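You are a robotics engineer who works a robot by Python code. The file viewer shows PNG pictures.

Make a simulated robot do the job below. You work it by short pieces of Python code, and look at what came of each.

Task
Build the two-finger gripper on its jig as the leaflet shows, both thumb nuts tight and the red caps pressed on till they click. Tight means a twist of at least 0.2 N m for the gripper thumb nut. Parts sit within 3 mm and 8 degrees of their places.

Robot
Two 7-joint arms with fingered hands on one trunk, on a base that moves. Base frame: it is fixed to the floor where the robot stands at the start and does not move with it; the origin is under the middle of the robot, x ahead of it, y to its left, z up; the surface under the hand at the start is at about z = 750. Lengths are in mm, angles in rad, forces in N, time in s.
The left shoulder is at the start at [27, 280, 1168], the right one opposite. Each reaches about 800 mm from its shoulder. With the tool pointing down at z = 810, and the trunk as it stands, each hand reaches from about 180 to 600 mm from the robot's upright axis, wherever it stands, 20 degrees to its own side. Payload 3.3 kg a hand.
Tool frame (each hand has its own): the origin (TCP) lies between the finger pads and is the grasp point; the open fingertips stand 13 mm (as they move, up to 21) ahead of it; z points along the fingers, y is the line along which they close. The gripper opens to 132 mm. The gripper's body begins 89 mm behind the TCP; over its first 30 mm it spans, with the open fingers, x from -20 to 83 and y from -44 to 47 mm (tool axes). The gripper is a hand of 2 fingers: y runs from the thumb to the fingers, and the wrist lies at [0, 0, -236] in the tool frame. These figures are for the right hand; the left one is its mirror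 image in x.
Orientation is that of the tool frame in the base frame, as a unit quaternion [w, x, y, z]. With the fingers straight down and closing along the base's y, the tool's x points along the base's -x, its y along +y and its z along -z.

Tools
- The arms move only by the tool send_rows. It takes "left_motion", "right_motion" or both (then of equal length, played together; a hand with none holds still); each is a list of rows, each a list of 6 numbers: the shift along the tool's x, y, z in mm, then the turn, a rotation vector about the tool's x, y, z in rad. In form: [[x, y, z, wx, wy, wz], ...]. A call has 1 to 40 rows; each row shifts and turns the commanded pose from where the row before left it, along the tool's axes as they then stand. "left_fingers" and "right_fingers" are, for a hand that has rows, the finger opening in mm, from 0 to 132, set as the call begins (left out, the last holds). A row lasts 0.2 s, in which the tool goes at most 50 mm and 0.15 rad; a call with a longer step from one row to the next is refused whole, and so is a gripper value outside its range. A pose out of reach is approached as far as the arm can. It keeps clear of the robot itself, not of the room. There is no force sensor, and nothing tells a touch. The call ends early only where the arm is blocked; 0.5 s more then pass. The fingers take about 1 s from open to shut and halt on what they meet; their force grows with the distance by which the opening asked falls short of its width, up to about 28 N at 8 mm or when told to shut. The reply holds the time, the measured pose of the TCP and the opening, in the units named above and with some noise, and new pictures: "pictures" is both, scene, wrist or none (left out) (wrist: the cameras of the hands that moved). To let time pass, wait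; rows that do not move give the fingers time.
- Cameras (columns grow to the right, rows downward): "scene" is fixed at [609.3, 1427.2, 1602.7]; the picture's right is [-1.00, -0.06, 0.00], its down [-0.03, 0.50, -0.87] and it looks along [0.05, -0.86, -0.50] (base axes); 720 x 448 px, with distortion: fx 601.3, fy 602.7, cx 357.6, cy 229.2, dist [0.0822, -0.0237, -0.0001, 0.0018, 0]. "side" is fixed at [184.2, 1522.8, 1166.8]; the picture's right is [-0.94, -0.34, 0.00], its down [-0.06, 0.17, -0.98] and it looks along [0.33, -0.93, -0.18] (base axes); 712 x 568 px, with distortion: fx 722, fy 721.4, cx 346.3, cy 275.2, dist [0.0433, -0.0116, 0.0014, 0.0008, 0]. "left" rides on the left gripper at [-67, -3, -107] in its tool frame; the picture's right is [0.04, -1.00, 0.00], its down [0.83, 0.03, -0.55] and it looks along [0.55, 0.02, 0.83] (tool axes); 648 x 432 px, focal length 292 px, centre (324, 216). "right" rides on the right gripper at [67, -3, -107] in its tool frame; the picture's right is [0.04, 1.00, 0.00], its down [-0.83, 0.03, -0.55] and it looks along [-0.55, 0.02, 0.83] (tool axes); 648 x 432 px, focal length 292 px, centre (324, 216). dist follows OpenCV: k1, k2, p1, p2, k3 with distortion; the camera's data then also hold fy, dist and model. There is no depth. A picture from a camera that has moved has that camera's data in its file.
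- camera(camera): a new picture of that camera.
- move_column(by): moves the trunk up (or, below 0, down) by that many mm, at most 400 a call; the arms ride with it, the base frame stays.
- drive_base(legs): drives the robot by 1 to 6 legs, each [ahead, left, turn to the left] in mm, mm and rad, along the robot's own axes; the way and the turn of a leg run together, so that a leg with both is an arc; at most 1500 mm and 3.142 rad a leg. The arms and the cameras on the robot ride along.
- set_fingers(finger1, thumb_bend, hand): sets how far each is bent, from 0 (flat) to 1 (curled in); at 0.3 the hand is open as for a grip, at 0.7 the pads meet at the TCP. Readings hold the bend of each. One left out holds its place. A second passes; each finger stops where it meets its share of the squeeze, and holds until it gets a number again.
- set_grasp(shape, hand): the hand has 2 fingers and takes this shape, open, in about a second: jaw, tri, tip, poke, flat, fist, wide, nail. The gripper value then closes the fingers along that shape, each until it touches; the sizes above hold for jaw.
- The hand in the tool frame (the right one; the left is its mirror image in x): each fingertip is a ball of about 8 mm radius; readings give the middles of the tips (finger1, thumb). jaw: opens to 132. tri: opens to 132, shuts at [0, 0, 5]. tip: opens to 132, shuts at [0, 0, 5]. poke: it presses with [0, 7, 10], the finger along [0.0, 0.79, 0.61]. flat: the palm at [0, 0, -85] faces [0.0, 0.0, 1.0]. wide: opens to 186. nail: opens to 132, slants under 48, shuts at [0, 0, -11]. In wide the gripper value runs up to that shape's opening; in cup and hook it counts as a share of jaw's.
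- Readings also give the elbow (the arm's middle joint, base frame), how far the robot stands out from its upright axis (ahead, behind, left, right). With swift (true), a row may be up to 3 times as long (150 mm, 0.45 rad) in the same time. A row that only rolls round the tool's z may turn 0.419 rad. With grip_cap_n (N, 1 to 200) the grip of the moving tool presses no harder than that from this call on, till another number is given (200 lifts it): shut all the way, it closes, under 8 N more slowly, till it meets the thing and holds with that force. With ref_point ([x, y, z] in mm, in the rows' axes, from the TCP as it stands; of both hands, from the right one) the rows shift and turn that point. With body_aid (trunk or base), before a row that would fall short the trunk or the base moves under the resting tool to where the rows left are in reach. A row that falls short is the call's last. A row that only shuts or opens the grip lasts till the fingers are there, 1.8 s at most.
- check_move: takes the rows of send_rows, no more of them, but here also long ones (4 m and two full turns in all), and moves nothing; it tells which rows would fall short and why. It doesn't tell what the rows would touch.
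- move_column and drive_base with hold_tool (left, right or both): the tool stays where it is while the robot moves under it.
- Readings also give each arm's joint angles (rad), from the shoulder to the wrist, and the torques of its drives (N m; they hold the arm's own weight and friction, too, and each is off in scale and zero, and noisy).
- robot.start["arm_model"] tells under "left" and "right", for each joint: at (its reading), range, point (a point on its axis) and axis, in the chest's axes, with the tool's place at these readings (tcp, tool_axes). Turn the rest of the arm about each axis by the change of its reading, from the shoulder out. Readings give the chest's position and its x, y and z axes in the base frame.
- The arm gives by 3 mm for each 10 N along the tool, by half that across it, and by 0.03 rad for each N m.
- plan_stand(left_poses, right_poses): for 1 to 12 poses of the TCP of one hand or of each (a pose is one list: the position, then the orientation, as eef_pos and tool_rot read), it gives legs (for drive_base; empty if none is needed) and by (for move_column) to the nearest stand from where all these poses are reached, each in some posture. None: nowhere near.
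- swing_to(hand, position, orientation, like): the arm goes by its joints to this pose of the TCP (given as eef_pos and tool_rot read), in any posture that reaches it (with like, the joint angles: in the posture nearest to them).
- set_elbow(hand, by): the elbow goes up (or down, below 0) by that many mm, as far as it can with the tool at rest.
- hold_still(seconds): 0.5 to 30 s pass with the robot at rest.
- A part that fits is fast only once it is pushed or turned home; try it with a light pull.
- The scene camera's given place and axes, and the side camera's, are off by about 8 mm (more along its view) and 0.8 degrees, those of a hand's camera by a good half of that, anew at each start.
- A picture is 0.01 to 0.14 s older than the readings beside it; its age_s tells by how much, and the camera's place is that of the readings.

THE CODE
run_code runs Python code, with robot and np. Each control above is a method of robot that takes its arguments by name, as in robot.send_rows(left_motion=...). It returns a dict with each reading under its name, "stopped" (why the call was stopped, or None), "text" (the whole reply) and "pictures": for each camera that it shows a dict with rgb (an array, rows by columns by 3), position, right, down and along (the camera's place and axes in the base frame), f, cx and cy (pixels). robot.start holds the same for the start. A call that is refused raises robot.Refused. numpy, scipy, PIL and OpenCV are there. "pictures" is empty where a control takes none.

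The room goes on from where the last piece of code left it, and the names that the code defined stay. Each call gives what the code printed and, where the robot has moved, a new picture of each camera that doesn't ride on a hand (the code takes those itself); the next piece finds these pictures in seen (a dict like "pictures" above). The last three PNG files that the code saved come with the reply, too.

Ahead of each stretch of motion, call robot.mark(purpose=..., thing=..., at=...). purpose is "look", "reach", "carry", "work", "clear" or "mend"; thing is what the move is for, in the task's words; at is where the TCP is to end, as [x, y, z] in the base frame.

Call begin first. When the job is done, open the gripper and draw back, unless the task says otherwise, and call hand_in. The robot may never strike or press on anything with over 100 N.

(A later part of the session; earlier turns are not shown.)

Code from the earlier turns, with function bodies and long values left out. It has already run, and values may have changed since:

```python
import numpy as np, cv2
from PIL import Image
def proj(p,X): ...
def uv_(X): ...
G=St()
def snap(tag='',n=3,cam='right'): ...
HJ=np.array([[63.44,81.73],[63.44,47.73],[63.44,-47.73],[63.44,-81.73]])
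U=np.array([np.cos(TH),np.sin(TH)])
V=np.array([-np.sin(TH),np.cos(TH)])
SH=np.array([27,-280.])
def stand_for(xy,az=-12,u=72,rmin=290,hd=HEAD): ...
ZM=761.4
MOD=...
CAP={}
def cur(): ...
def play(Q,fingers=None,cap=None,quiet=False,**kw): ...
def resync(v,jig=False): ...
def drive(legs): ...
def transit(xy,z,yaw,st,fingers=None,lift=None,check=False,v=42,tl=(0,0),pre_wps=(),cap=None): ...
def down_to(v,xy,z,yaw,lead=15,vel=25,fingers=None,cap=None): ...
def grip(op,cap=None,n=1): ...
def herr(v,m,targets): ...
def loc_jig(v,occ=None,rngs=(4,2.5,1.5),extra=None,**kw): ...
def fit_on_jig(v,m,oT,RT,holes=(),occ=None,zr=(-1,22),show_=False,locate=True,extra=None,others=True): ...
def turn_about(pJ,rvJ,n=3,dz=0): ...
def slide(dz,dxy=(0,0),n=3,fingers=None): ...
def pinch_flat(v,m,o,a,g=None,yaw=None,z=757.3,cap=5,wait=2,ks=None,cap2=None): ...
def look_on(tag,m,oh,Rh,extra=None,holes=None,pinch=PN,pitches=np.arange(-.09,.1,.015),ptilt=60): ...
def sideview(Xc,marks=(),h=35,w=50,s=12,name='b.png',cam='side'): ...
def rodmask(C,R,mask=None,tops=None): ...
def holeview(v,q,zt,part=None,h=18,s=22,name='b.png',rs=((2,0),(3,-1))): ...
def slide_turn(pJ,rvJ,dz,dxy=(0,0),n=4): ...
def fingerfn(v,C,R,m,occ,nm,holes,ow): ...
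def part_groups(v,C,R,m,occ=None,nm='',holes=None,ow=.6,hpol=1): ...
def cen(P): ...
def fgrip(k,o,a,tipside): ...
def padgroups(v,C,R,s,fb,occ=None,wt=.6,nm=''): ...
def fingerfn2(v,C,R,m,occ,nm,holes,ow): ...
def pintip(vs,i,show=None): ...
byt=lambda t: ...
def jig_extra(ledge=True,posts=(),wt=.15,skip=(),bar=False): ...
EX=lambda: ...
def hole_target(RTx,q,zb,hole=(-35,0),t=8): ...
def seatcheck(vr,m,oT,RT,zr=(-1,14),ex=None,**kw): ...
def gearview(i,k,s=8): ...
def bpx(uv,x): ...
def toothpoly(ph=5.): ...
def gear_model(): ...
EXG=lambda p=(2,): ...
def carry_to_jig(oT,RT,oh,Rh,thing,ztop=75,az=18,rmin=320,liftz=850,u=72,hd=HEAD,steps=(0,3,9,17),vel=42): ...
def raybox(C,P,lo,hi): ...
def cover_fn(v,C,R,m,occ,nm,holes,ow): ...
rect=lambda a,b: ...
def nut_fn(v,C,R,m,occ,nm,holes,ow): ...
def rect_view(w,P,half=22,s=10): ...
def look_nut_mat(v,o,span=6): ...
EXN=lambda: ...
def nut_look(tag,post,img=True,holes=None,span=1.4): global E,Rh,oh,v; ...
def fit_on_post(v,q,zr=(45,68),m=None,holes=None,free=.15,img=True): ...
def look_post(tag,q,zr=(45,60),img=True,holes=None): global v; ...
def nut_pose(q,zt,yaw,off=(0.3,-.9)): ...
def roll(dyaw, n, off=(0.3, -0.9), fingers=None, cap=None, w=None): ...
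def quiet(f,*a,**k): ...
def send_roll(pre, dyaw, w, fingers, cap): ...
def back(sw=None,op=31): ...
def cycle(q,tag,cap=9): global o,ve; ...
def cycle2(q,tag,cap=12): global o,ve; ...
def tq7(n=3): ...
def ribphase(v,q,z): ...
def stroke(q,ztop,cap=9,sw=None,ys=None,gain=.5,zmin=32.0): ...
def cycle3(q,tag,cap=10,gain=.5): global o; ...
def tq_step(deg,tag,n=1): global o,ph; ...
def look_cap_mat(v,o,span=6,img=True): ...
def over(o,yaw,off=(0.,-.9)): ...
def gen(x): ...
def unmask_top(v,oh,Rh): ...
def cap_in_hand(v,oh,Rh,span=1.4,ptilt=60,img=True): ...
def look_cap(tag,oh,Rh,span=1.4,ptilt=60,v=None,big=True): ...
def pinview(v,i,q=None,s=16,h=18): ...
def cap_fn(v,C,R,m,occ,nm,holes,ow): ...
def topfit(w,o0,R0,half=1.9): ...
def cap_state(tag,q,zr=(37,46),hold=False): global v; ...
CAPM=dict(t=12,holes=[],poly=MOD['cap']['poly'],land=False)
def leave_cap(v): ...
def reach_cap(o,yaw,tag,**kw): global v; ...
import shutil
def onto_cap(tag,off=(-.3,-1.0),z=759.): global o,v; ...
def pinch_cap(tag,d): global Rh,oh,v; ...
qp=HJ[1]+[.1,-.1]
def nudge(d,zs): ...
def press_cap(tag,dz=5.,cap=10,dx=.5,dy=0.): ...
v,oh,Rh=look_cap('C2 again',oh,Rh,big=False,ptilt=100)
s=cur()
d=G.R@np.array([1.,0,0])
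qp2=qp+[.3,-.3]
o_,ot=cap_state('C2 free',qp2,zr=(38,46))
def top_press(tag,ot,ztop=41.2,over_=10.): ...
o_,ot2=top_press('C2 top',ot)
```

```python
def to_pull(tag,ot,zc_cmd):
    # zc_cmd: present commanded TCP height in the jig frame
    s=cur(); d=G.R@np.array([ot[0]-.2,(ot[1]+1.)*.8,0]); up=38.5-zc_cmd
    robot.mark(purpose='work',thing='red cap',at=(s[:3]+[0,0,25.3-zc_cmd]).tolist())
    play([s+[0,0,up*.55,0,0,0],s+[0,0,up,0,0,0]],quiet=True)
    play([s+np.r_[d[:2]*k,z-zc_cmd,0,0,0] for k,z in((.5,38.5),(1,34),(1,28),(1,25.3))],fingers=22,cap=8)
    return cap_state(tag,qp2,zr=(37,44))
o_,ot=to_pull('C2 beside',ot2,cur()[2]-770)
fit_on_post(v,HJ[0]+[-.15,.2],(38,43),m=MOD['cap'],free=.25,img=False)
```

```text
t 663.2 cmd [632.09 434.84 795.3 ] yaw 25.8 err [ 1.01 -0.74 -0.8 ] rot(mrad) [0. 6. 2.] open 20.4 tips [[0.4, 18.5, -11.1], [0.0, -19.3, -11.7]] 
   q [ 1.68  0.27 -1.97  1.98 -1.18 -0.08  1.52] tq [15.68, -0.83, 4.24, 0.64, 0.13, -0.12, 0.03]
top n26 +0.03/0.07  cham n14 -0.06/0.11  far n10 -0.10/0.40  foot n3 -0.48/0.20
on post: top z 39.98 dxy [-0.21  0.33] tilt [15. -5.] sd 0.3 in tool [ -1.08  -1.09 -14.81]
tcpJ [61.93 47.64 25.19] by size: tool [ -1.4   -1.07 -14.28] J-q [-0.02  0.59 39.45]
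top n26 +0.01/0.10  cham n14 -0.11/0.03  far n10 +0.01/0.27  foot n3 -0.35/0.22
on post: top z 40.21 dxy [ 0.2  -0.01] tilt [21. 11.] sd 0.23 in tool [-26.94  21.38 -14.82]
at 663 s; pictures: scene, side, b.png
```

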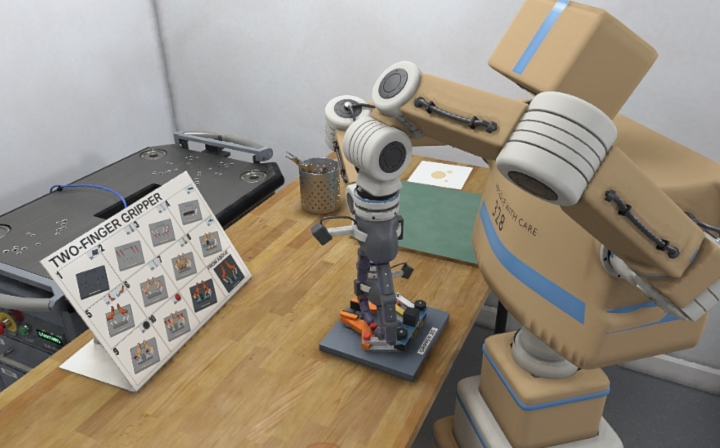

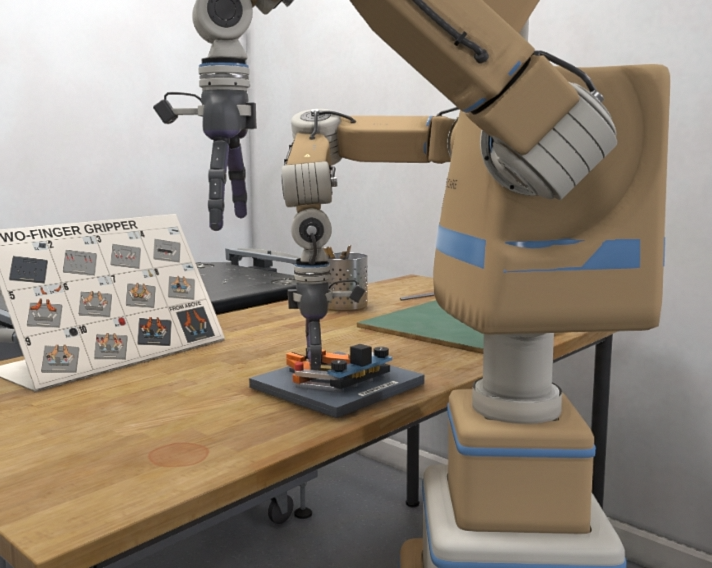

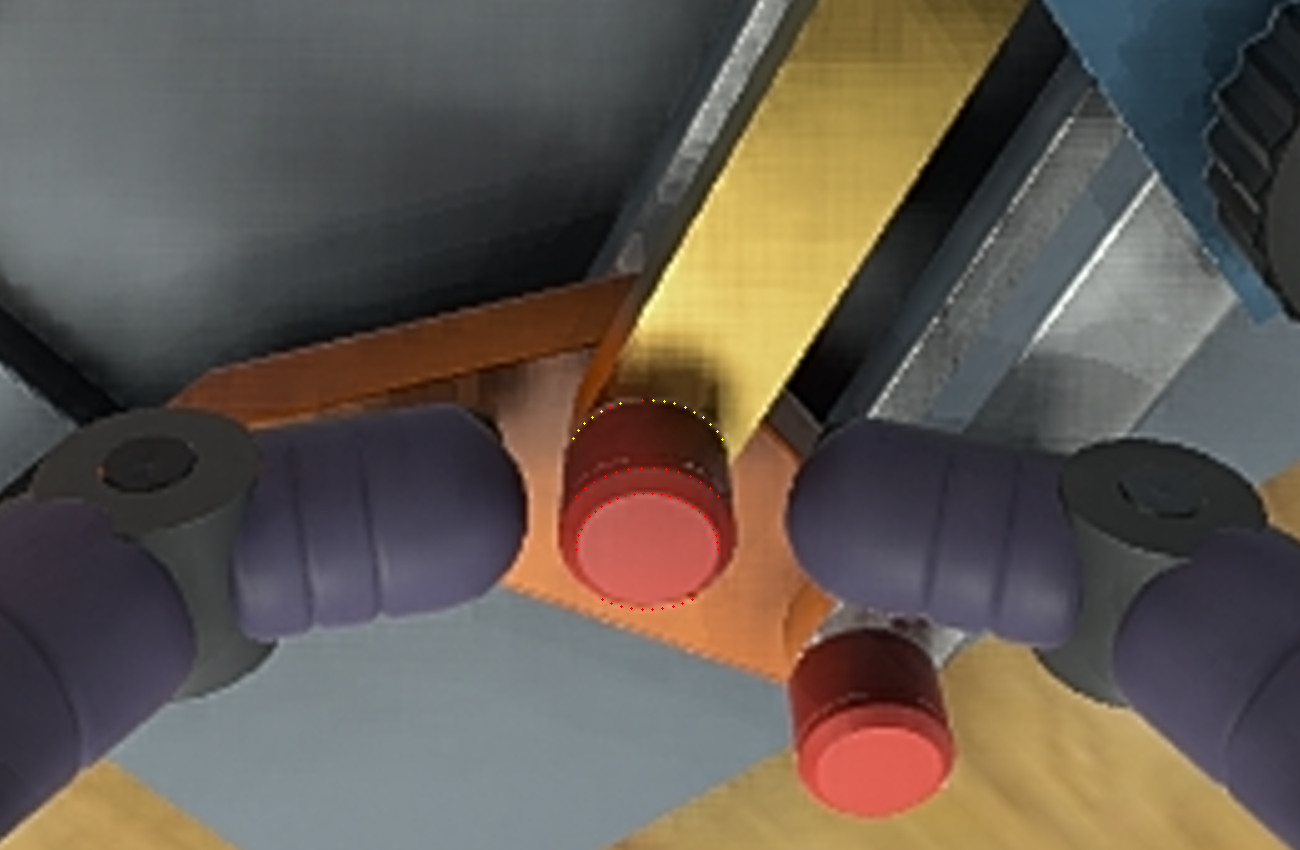

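```python
def pull_test(tag,ot):
    resync(v,True); s=cur(); d=G.R@np.array([ot[0]-.1,(ot[1]+1.1)*.8,0]); s[:2]+=d[:2]
    robot.mark(purpose='work',thing='red cap',at=(s[:3]+[0,0,4]).tolist())
    play([s,s],fingers=0,cap=2,quiet=True); grip(0,2,1)
    play([s+[0,0,k,0,0,0] for k in (1.3,2.7,4.)])
    return cap_state(tag,qp2,zr=(37,47))
o_,ot=pull_test('C2 pull3',ot)
```

```text
t 664.4 cmd [632.53 434.29 795.19] yaw 25.8 err [ 1.47  1.91 -0.99] rot(mrad) [3. 5. 1.] open 11.9 tips [[-0.2, 12.7, -10.7], [0.1, -15.9, -11.0]] 
   q [ 1.68  0.27 -1.97  1.97 -1.18 -0.08  1.51] tq [16.79, -0.92, 4.2, 0.82, -0.18, 0.04, 0.05]
t 665.5 cmd [632.53 434.29 799.19] yaw 25.8 err [ 2.17  0.91 -0.99] rot(mrad) [3. 5. 1.] open 11.0 tips [[0.1, 12.8, -10.5], [-0.3, -15.3, -10.4]] 
   q [ 1.69  0.28 -1.97  1.98 -1.18 -0.07  1.52] tq [16.86, -1.68, 4.64, 1.28, 0.07, 0.07, 0.06]
top n26 +0.04/0.09  cham n11 -0.05/0.14  far n10 +0.14/0.42  foot n6 -0.09/0.89
on post: top z 39.91 dxy [-0.27  0.1 ] tilt [  7. -17.] sd 0.32 in tool [  0.66  -1.05 -11.65]
tcpJ [63.08 48.7  28.27] by size: tool [  0.94  -1.03 -11.97] J-q [-0.46 -0.1  40.22]
at 665 s; pictures: scene, side, b.png
```

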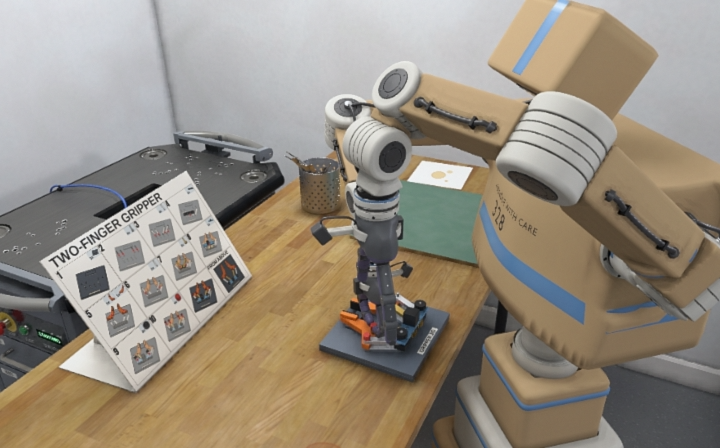

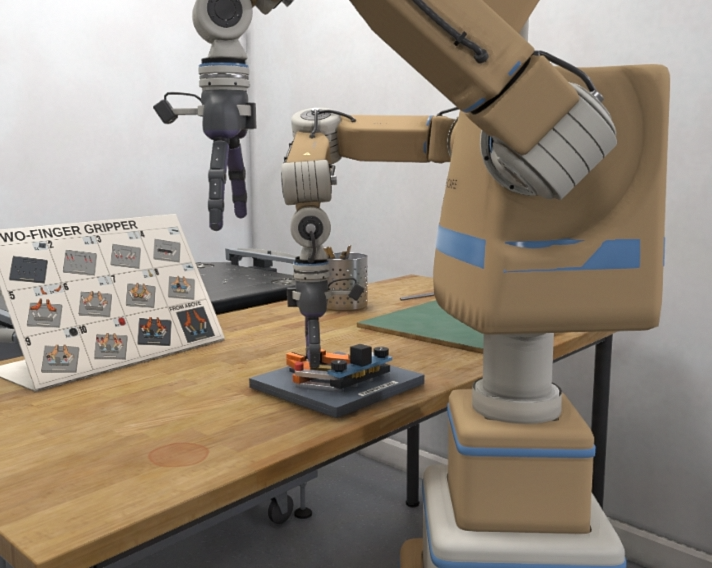

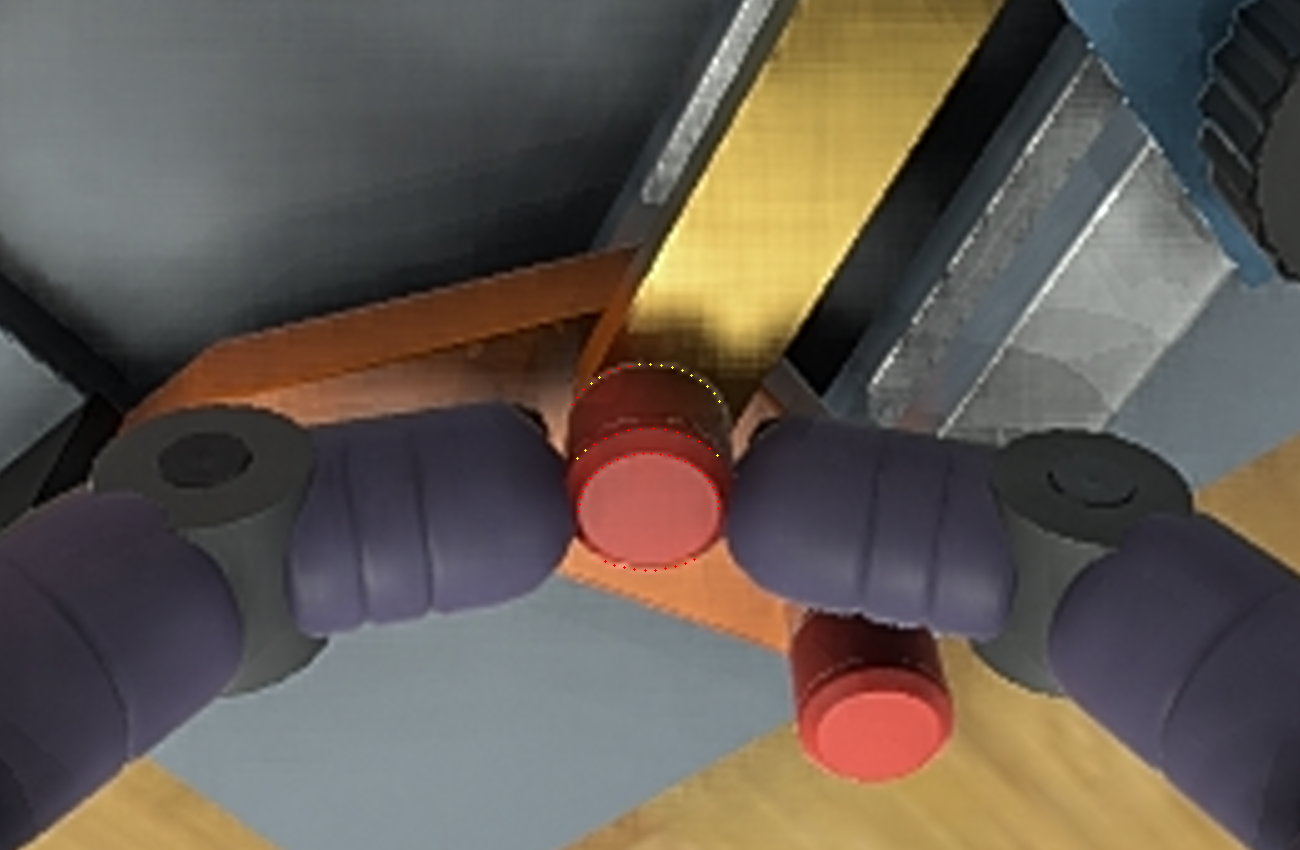

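```python
for nm in ('C3','C4'):
    st,r_,az_=stand_for(CAP[nm],az=-15,u=-8,hd=.1,rmin=295); print(nm,st,r_,az_,uv_(st[:2]),uv_(CAP[nm]))
for w in G.views:
    if w['tag'].startswith(('L6','cover')) and ('hover' in w['tag'] or ' at' in w['tag']): print(w['tag'],w['base'],uv_(np.array(w['base'][:2])),w['cp'],w['q'])
yawc=np.radians(105)
st,r_,az_=stand_for(CAP['C3'],az=-15,u=-8,hd=.1,rmin=295)
transit(CAP['C3'],848,yawc,st,lift=858,pre_wps=[cur()+[0,0,36,0,0,0]],check=True)
```

```text
C3 [-44.64 -83.42   0.1 ] 295 28.5633859064282 [ -8.   -94.28] [309.58 -76.94]
C4 [ -57.5 -113.3    0.1] 295 28.50902151923181 [  -8.   -126.81] [ 309.82 -109.62]
15 every row is in reach
at 665 s; pictures: scene, side
```

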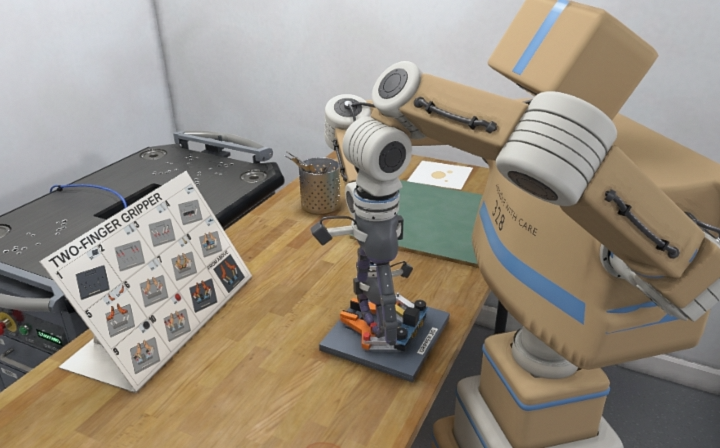

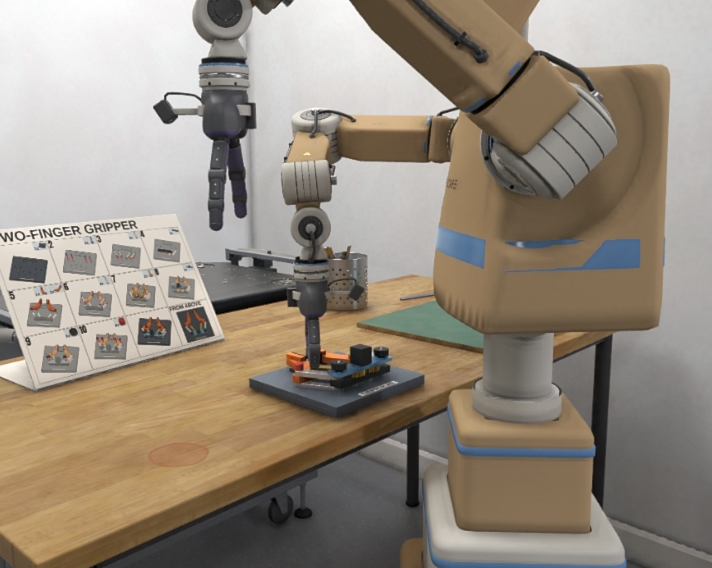

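```python
seenb=[]
for w in G.views:
    b=np.array(w['base'],float); uv=uv_(b[:2])
    if uv[1]<60 and not any(np.linalg.norm(uv-x)<3 for x in seenb): seenb.append(uv); print(w['tag'],b,uv.round(0),w['cp'].round(0),w['q'])
print(G.last['text'][-1500:])
print(U,V,SH)
```

```text
Traceback (most recent call last):
  File "code304", line 4, in <module>
    if uv[1]<60 and not any(np.linalg.norm(uv-x)<3 for x in seenb): seenb.append(uv); print(w['tag'],b,uv.round(0),w['cp'].round(0),w['q'])
                                                                                                                                    ~^^^^^
KeyError: 'q'
at 665 s; pictures: none, as the robot has not moved
```

```python
seenb=[]
for w in G.views:
    b=np.array(w['base'],float); uv=uv_(b[:2])
    if uv[1]<60 and not any(np.linalg.norm(uv-x)<3 for x in seenb): seenb.append(uv); print(w['tag'],b,uv.round(0),w['cp'].round(0),w.get('q'))
print({k:G.last[k] for k in G.last if 'stands' in k or 'out' in k or 'robot' in k})
print(U,V,SH)
```

```text
start [5.2 0.4 0. ] [5. 2.] [ 384. -142. 1071.] None
pinD hover [ 63.4 -47.    0.3] [ 77. -18.] [ 492. -273.  850.] [ 1.95  0.9  -2.09  2.05 -1.26  0.07  0.24]
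above L2 [70.8   0.9   0.29] [65. 29.] [342.   4. 845.] [ 1.85 -0.01 -1.89  2.08 -1.19  0.06  1.03]
above L5 [ 72.9  -18.     0.31] [74. 12.] [ 545. -310.  845.] [ 2.    1.01 -2.22  1.81 -1.22  0.13 -2.23]
above L4 [ 12.7 -10.4   0.1] [16. -5.] [ 384. -281.  845.] [ 1.93  0.78 -2.1   2.08 -1.21  0.06 -1.35]
above F2 [ 43.3 -17.2   0.2] [47.  1.] [ 420. -202.  845.] [ 1.93  0.61 -2.12  2.11 -1.13  0.05 -0.46]
above L3 [94.6  4.8  0.3] [85. 42.] [460. -80. 845.] [ 1.82  0.43 -1.94  2.11 -1.23  0.02  2.4 ]
above L6 [-26.2  -12.5    0.09] [-19. -22.] [ 271. -132.  845.] [ 1.92  0.23 -2.04  2.18 -1.07  0.04  0.81]
above cover [-10.9   -8.1    0.11] [ -7. -12.] [ 316. -162.  850.] [ 1.89  0.43 -1.99  2.2  -1.18  0.04  0.7 ]
above N2 [51.8   5.4   0.26] [45. 25.] [ 467. -298.  848.] [ 2.05  1.09 -2.24  2.06 -1.23  0.05 -0.93]
{"right joints allow a turn about the tool's z of": [1.571, -4.712], 'robot x, y, heading': [291.8, 480.3, 0.3], 'stands out': [482.0, 311.0, 356.0, 397.0]}
[ 0.92 -0.4 ] [0.4  0.92] [  27. -280.]
at 665 s; pictures: none, as the robot has not moved
```

```python
ps=robot.camera(camera='scene')['pictures']['scene']; pd=robot.camera(camera='side')['pictures']['side']
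s0=robot.start['pictures']
def grid(p,name):
    im=cv2.resize(p['rgb'],None,fx=2,fy=2,interpolation=cv2.INTER_CUBIC).copy()
    for u_ in range(-600,801,100):
        for v_ in range(-1000,401,100):
            X=np.r_[U*u_+V*v_,0]; q=proj(p,X)[0]*2
            if 0<q[0]<im.shape[1] and 0<q[1]<im.shape[0]:
                cv2.circle(im,tuple(q.round().astype(int).tolist()),3,(255,0,0),-1)
                if u_%200==0 and v_%200==0: cv2.putText(im,'%d,%d'%(u_,v_),tuple((q+4).round().astype(int).tolist()),0,.45,(255,255,0),1)
    Image.fromarray(im).save(name)
grid(s0['scene'],'a.png'); grid(ps,'b.png'); grid(s0['side'],'c.png')
```

```text
at 665 s; pictures: a.png, b.png, c.png
```

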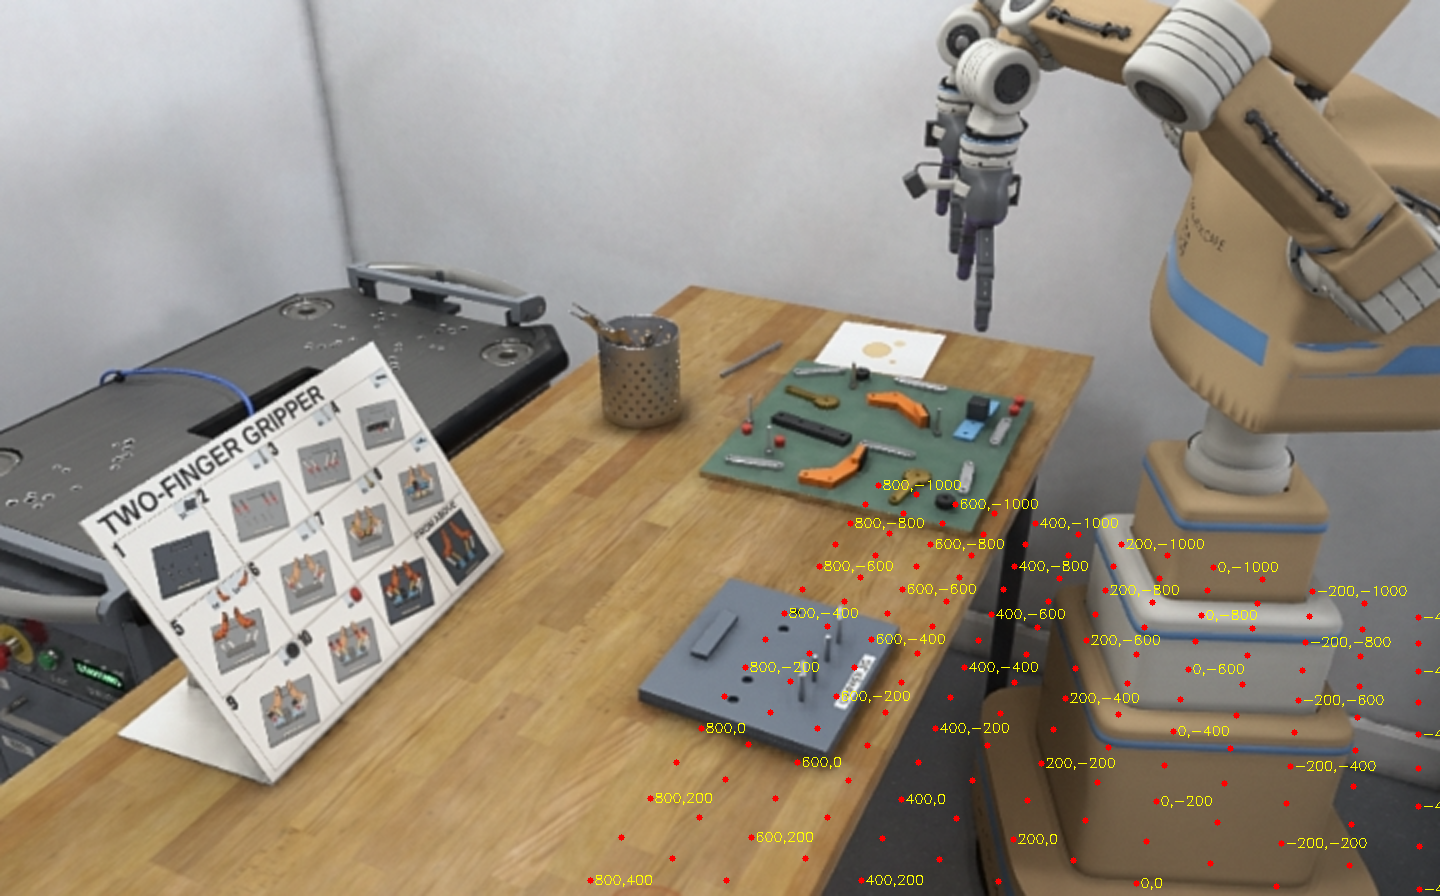

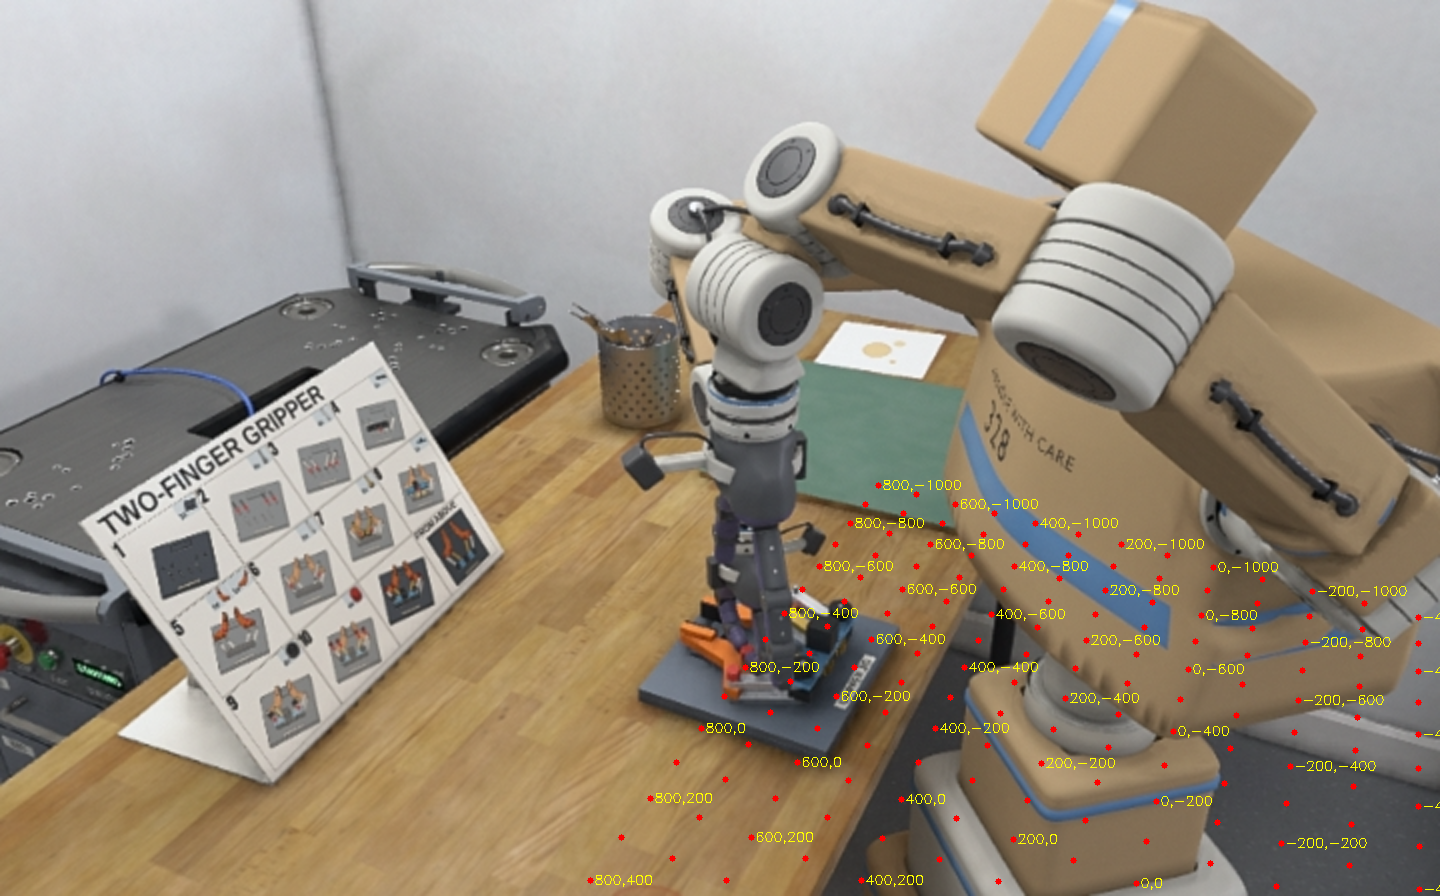

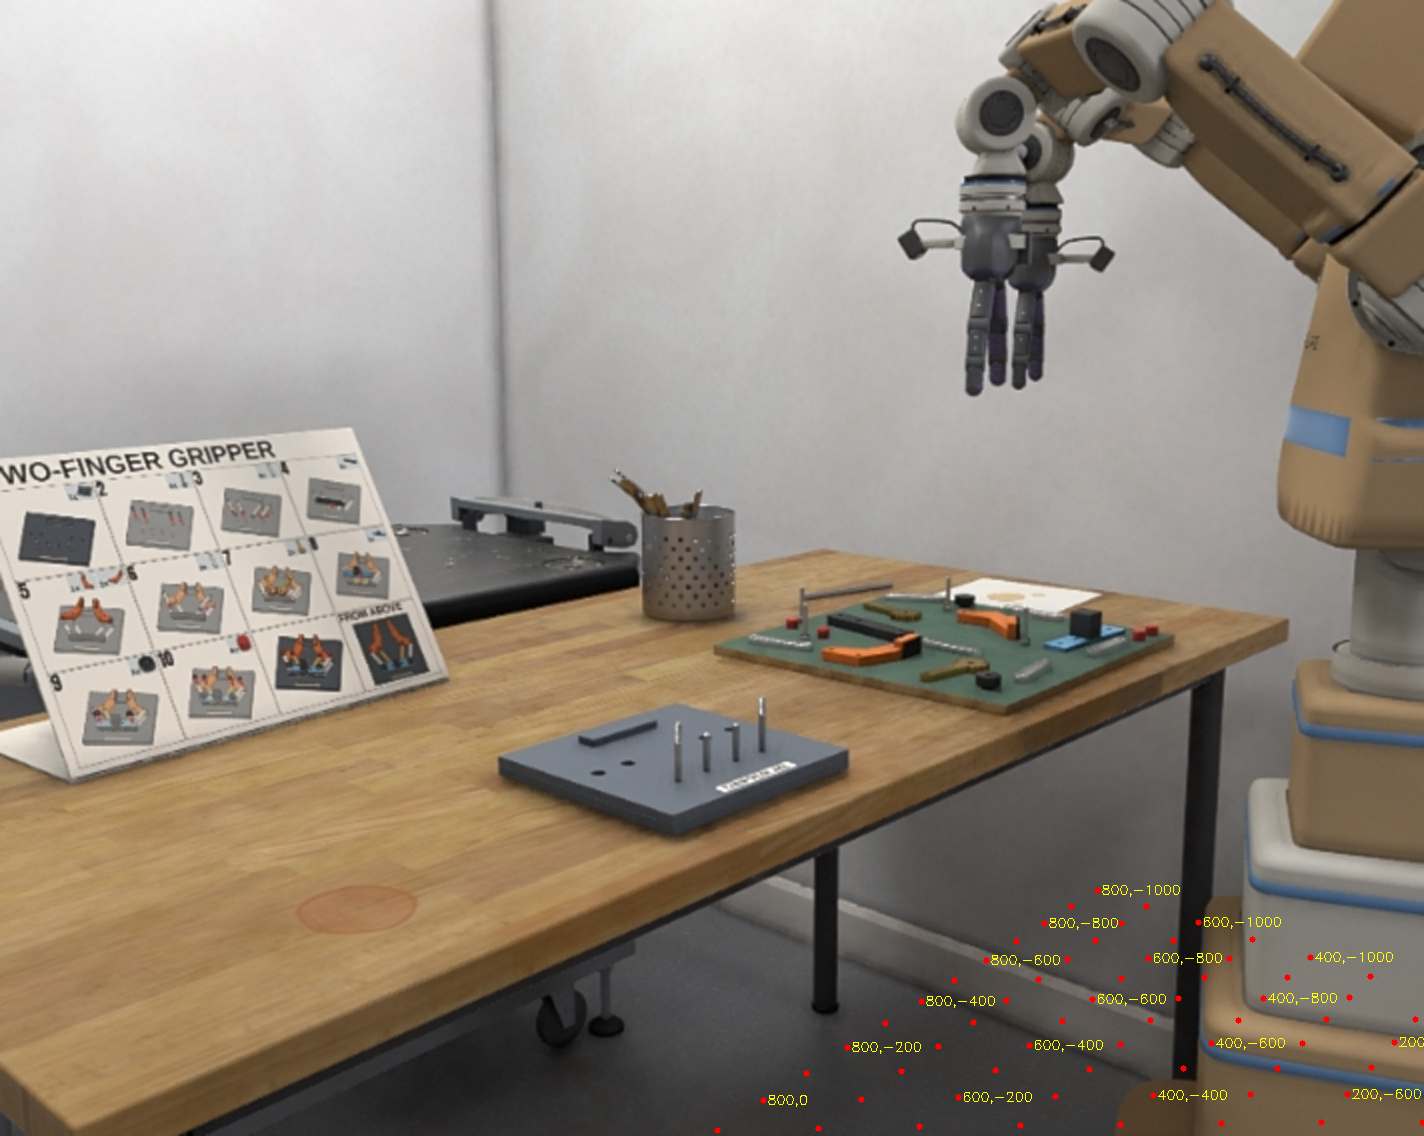

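```python
G.placed.append((CAPM,np.r_[HJ[1],40.],np.eye(3)))
def reach_cap2(o,yaw,tag,st):
    global v
    robot.mark(purpose='reach',thing='red cap',at=[o[0],o[1],759.3])
    r=transit(o,845,yaw,st,lift=858,pre_wps=[cur()+[0,0,20,0,0,0]])
    if r: v=snap(tag+' high'); o=look_cap_mat(v,o,span=8)
    return o
st=np.r_[U*-55+V*-5,0.]; print(st)
resync(v,True)
ok=transit(CAP['C3'],845,yawc,st,lift=858,pre_wps=[cur()+[0,0,36,0,0,0]],check=True)
leave_cap(v)
o_,ot=cap_state('C2 released',qp2); shutil.copy('b.png','c.png')
o=reach_cap2(np.r_[CAP['C3'],ZM+12],yawc,'C3',st)
```

```text
[-52.49  17.16   0.  ]
16 every row is in reach
t 667.3 cmd [632.95 434.28 814.27] yaw 25.8 err [ 1.45  1.02 -2.17] rot(mrad) [3. 4. 4.] open 24.7 tips [[0.7, 21.4, -9.9], [-0.2, -22.2, -11.7]] 
   q [ 1.72  0.28 -1.94  2.01 -1.2  -0.04  1.55] tq [15.95, -1.07, 4.57, 0.24, -0.01, 0.08, -0.03]
top n26 +0.01/0.08  cham n14 -0.04/0.24  far n8 +0.16/0.12  foot n6 -0.06/0.33
on post: top z 40.06 dxy [-0.19  0.29] tilt [  3. -12.] sd 0.38 in tool [ 0.21 -1.71  4.24]
tcpJ [62.54 48.86 44.32] by size: tool [-0.67 -1.68  5.78] J-q [ 0.35  0.99 38.52]
base [-54.   18.1   0. ] None
t 674.4 cmd [ 253.23 -190.96  845.  ] yaw 105.2 err [5.17 2.76 0.  ] rot(mrad) [-3.  2.  1.] open 24.7 tips [[0.7, 21.4, -9.9], [-0.2, -22.2, -11.7]] 
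   q [ 1.93  0.47 -2.08  2.19 -1.12  0.03 -0.17] tq [16.0, -1.14, 3.96, 0.28, 0.06, -0.08, 0.05]
top n20 +0.09/0.18  cham n14 -0.01/0.08  far n10 -0.15/0.08  foot n18 -0.24/0.15
cap [ 254.3  -192.45  773.4 ] in tool [ 2.82  4.64 71.86] tcp [ 258.25 -188.27  845.24]
at 674 s; pictures: scene, side, c.png, a.png, b.png
```

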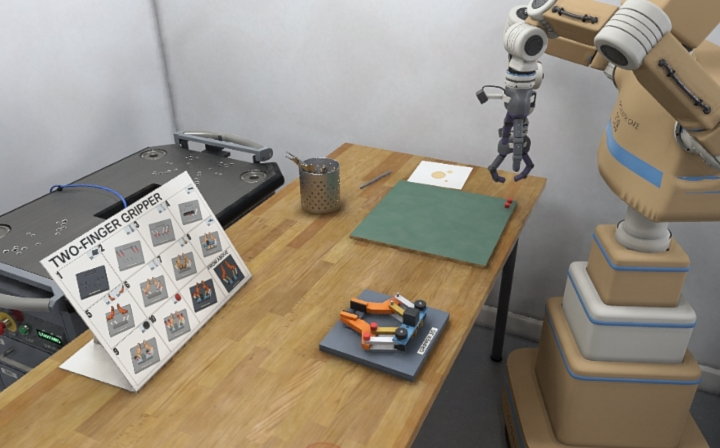

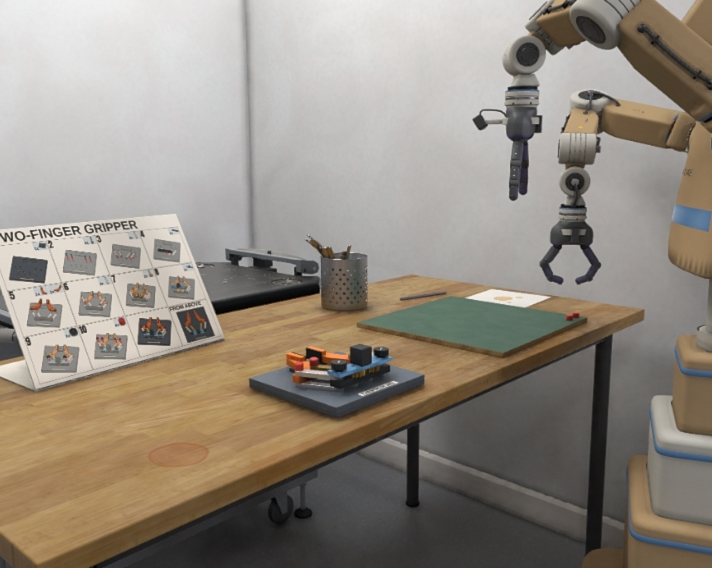

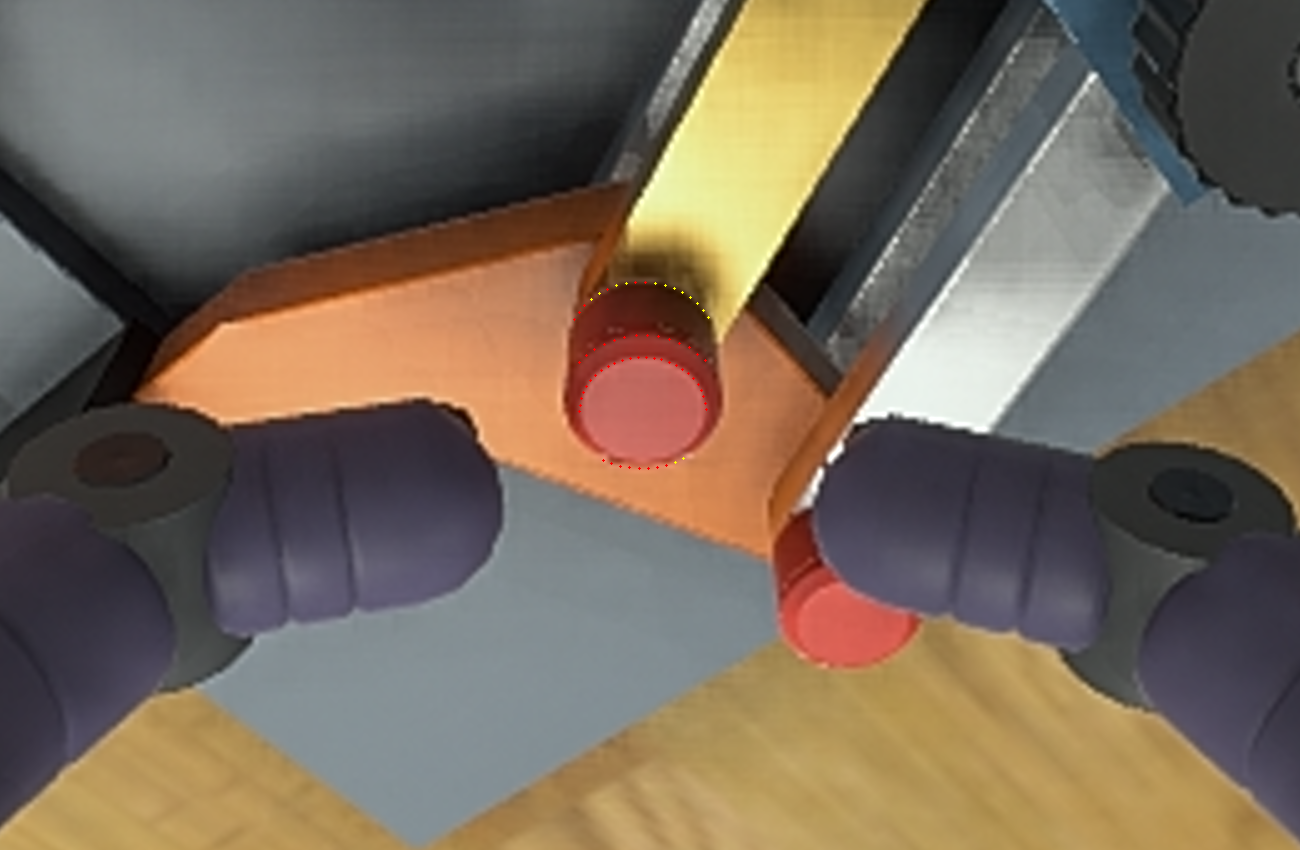

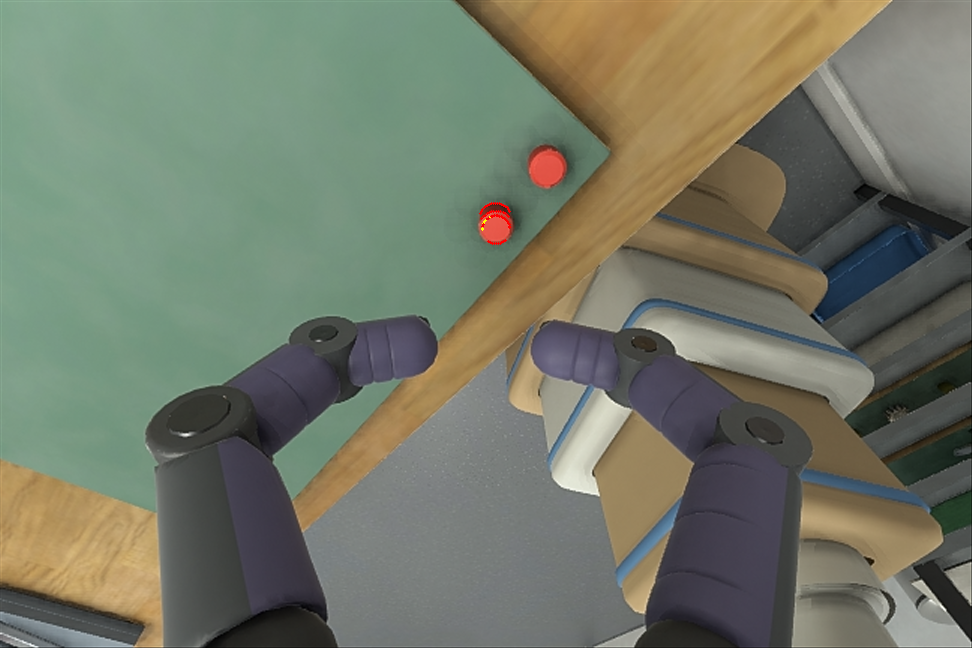

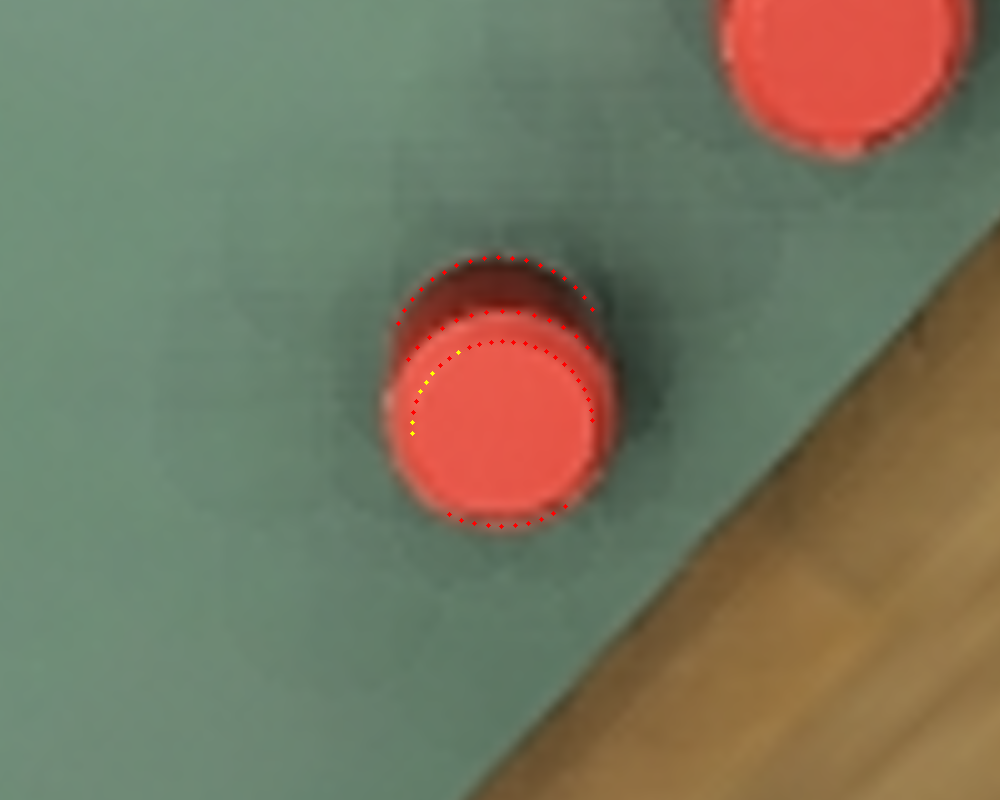

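```python
o4=look_cap_mat(v,np.r_[CAP['C4'],ZM+12],span=4,img=False)
down_to(v,over(o,yawc),772.5,yawc,lead=15)
v=snap('C3 hover'); o=look_cap_mat(v,o,span=3)
```

```text
top n21 +0.22/0.34  cham n14 -0.01/0.12  far n10 -0.20/0.11  foot n18 -0.29/0.16
cap [ 241.86 -222.38  773.4 ] in tool [28.43 24.51 72.  ] tcp [ 258.25 -188.27  845.24]
t 675.8 cmd [ 253.43 -192.68  772.5 ] yaw 105.0 err [-2.43 -0.62 -0.2 ] rot(mrad) [-3.  2.  5.] open 24.7 tips [[0.7, 21.4, -9.9], [-0.2, -22.2, -11.7]] 
   q [ 1.72  0.45 -2.16  2.09 -1.05 -0.16 -0.27] tq [16.44, -0.81, 3.88, 1.18, 0.01, -0.11, 0.05]
top n26 +0.08/0.20  cham n14 -0.05/0.09  far n10 -0.21/0.14  foot n18 -0.31/0.04
cap [ 253.33 -192.78  773.4 ] in tool [-0.14 -2.4  -0.87] tcp [ 251.05 -193.55  772.54]
at 676 s; pictures: scene, side, a.png, b.png
```

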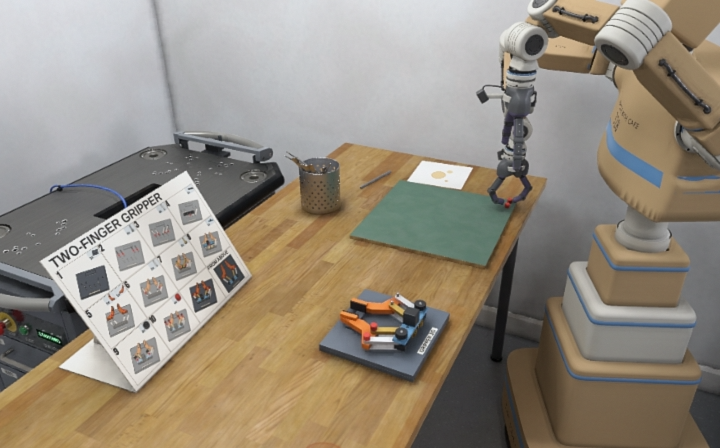

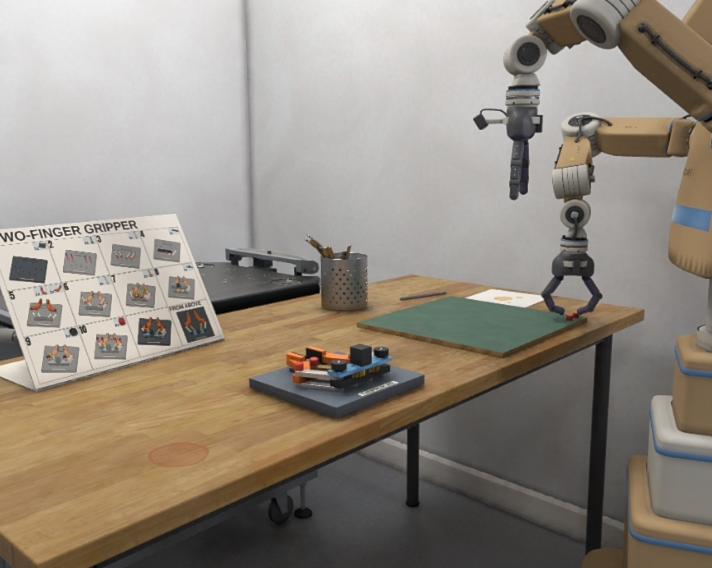

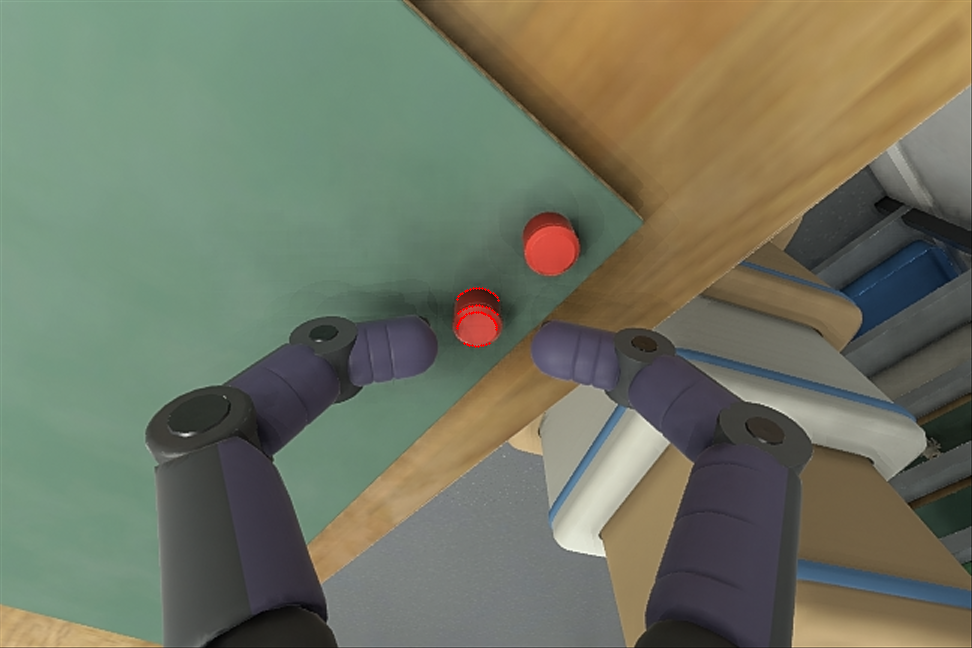

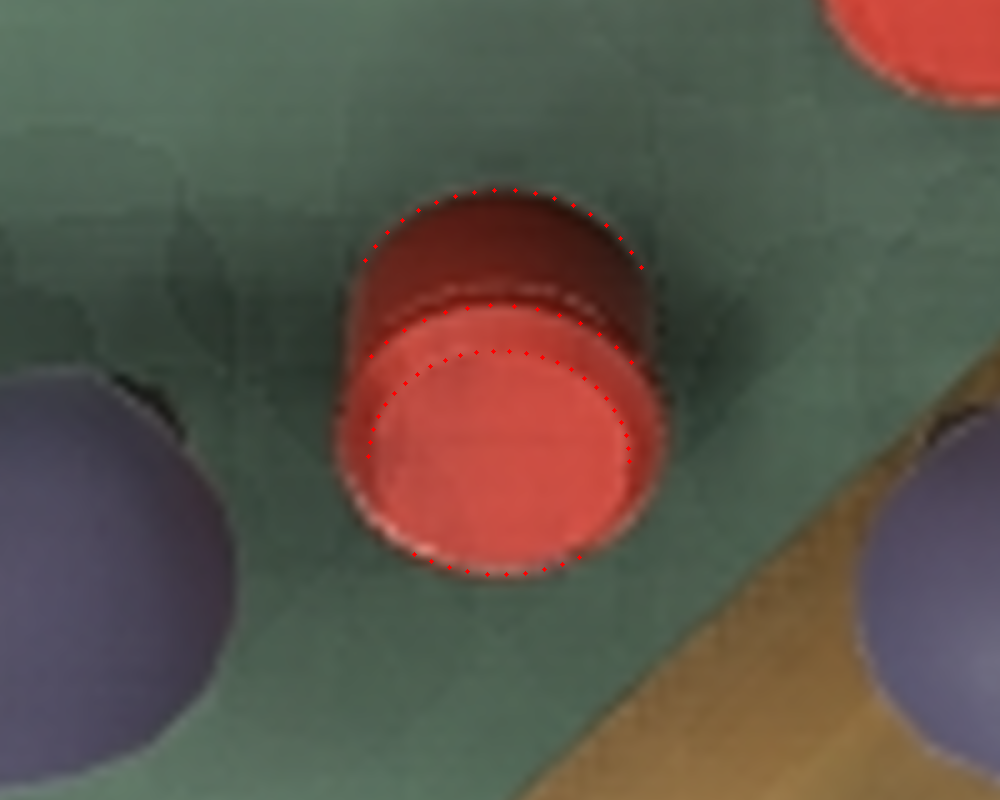

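```python
onto_cap('C3',z=759.5)
```

```text
t 677.3 cmd [ 252.44 -193.33  759.5 ] yaw 105.0 err [-0.04 -0.17 -1.1 ] rot(mrad) [ 8. -6. -5.] open 24.6 tips [[0.7, 21.7, -10.7], [-0.2, -22.2, -11.7]] 
   q [ 1.68  0.45 -2.17  2.06 -1.03 -0.2  -0.29] tq [15.44, -0.8, 3.7, 2.14, 0.01, 0.07, 0.06]
top n26 +0.07/0.13  cham n14 +0.03/0.10  far n10 -0.35/0.01  foot n18 -0.29/0.05
cap [ 253.46 -192.75  773.4 ] in tool [ -0.23  -0.88 -14.52] tcp [ 252.74 -193.1   758.87]
at 677 s; pictures: scene, side, a.png, b.png
```

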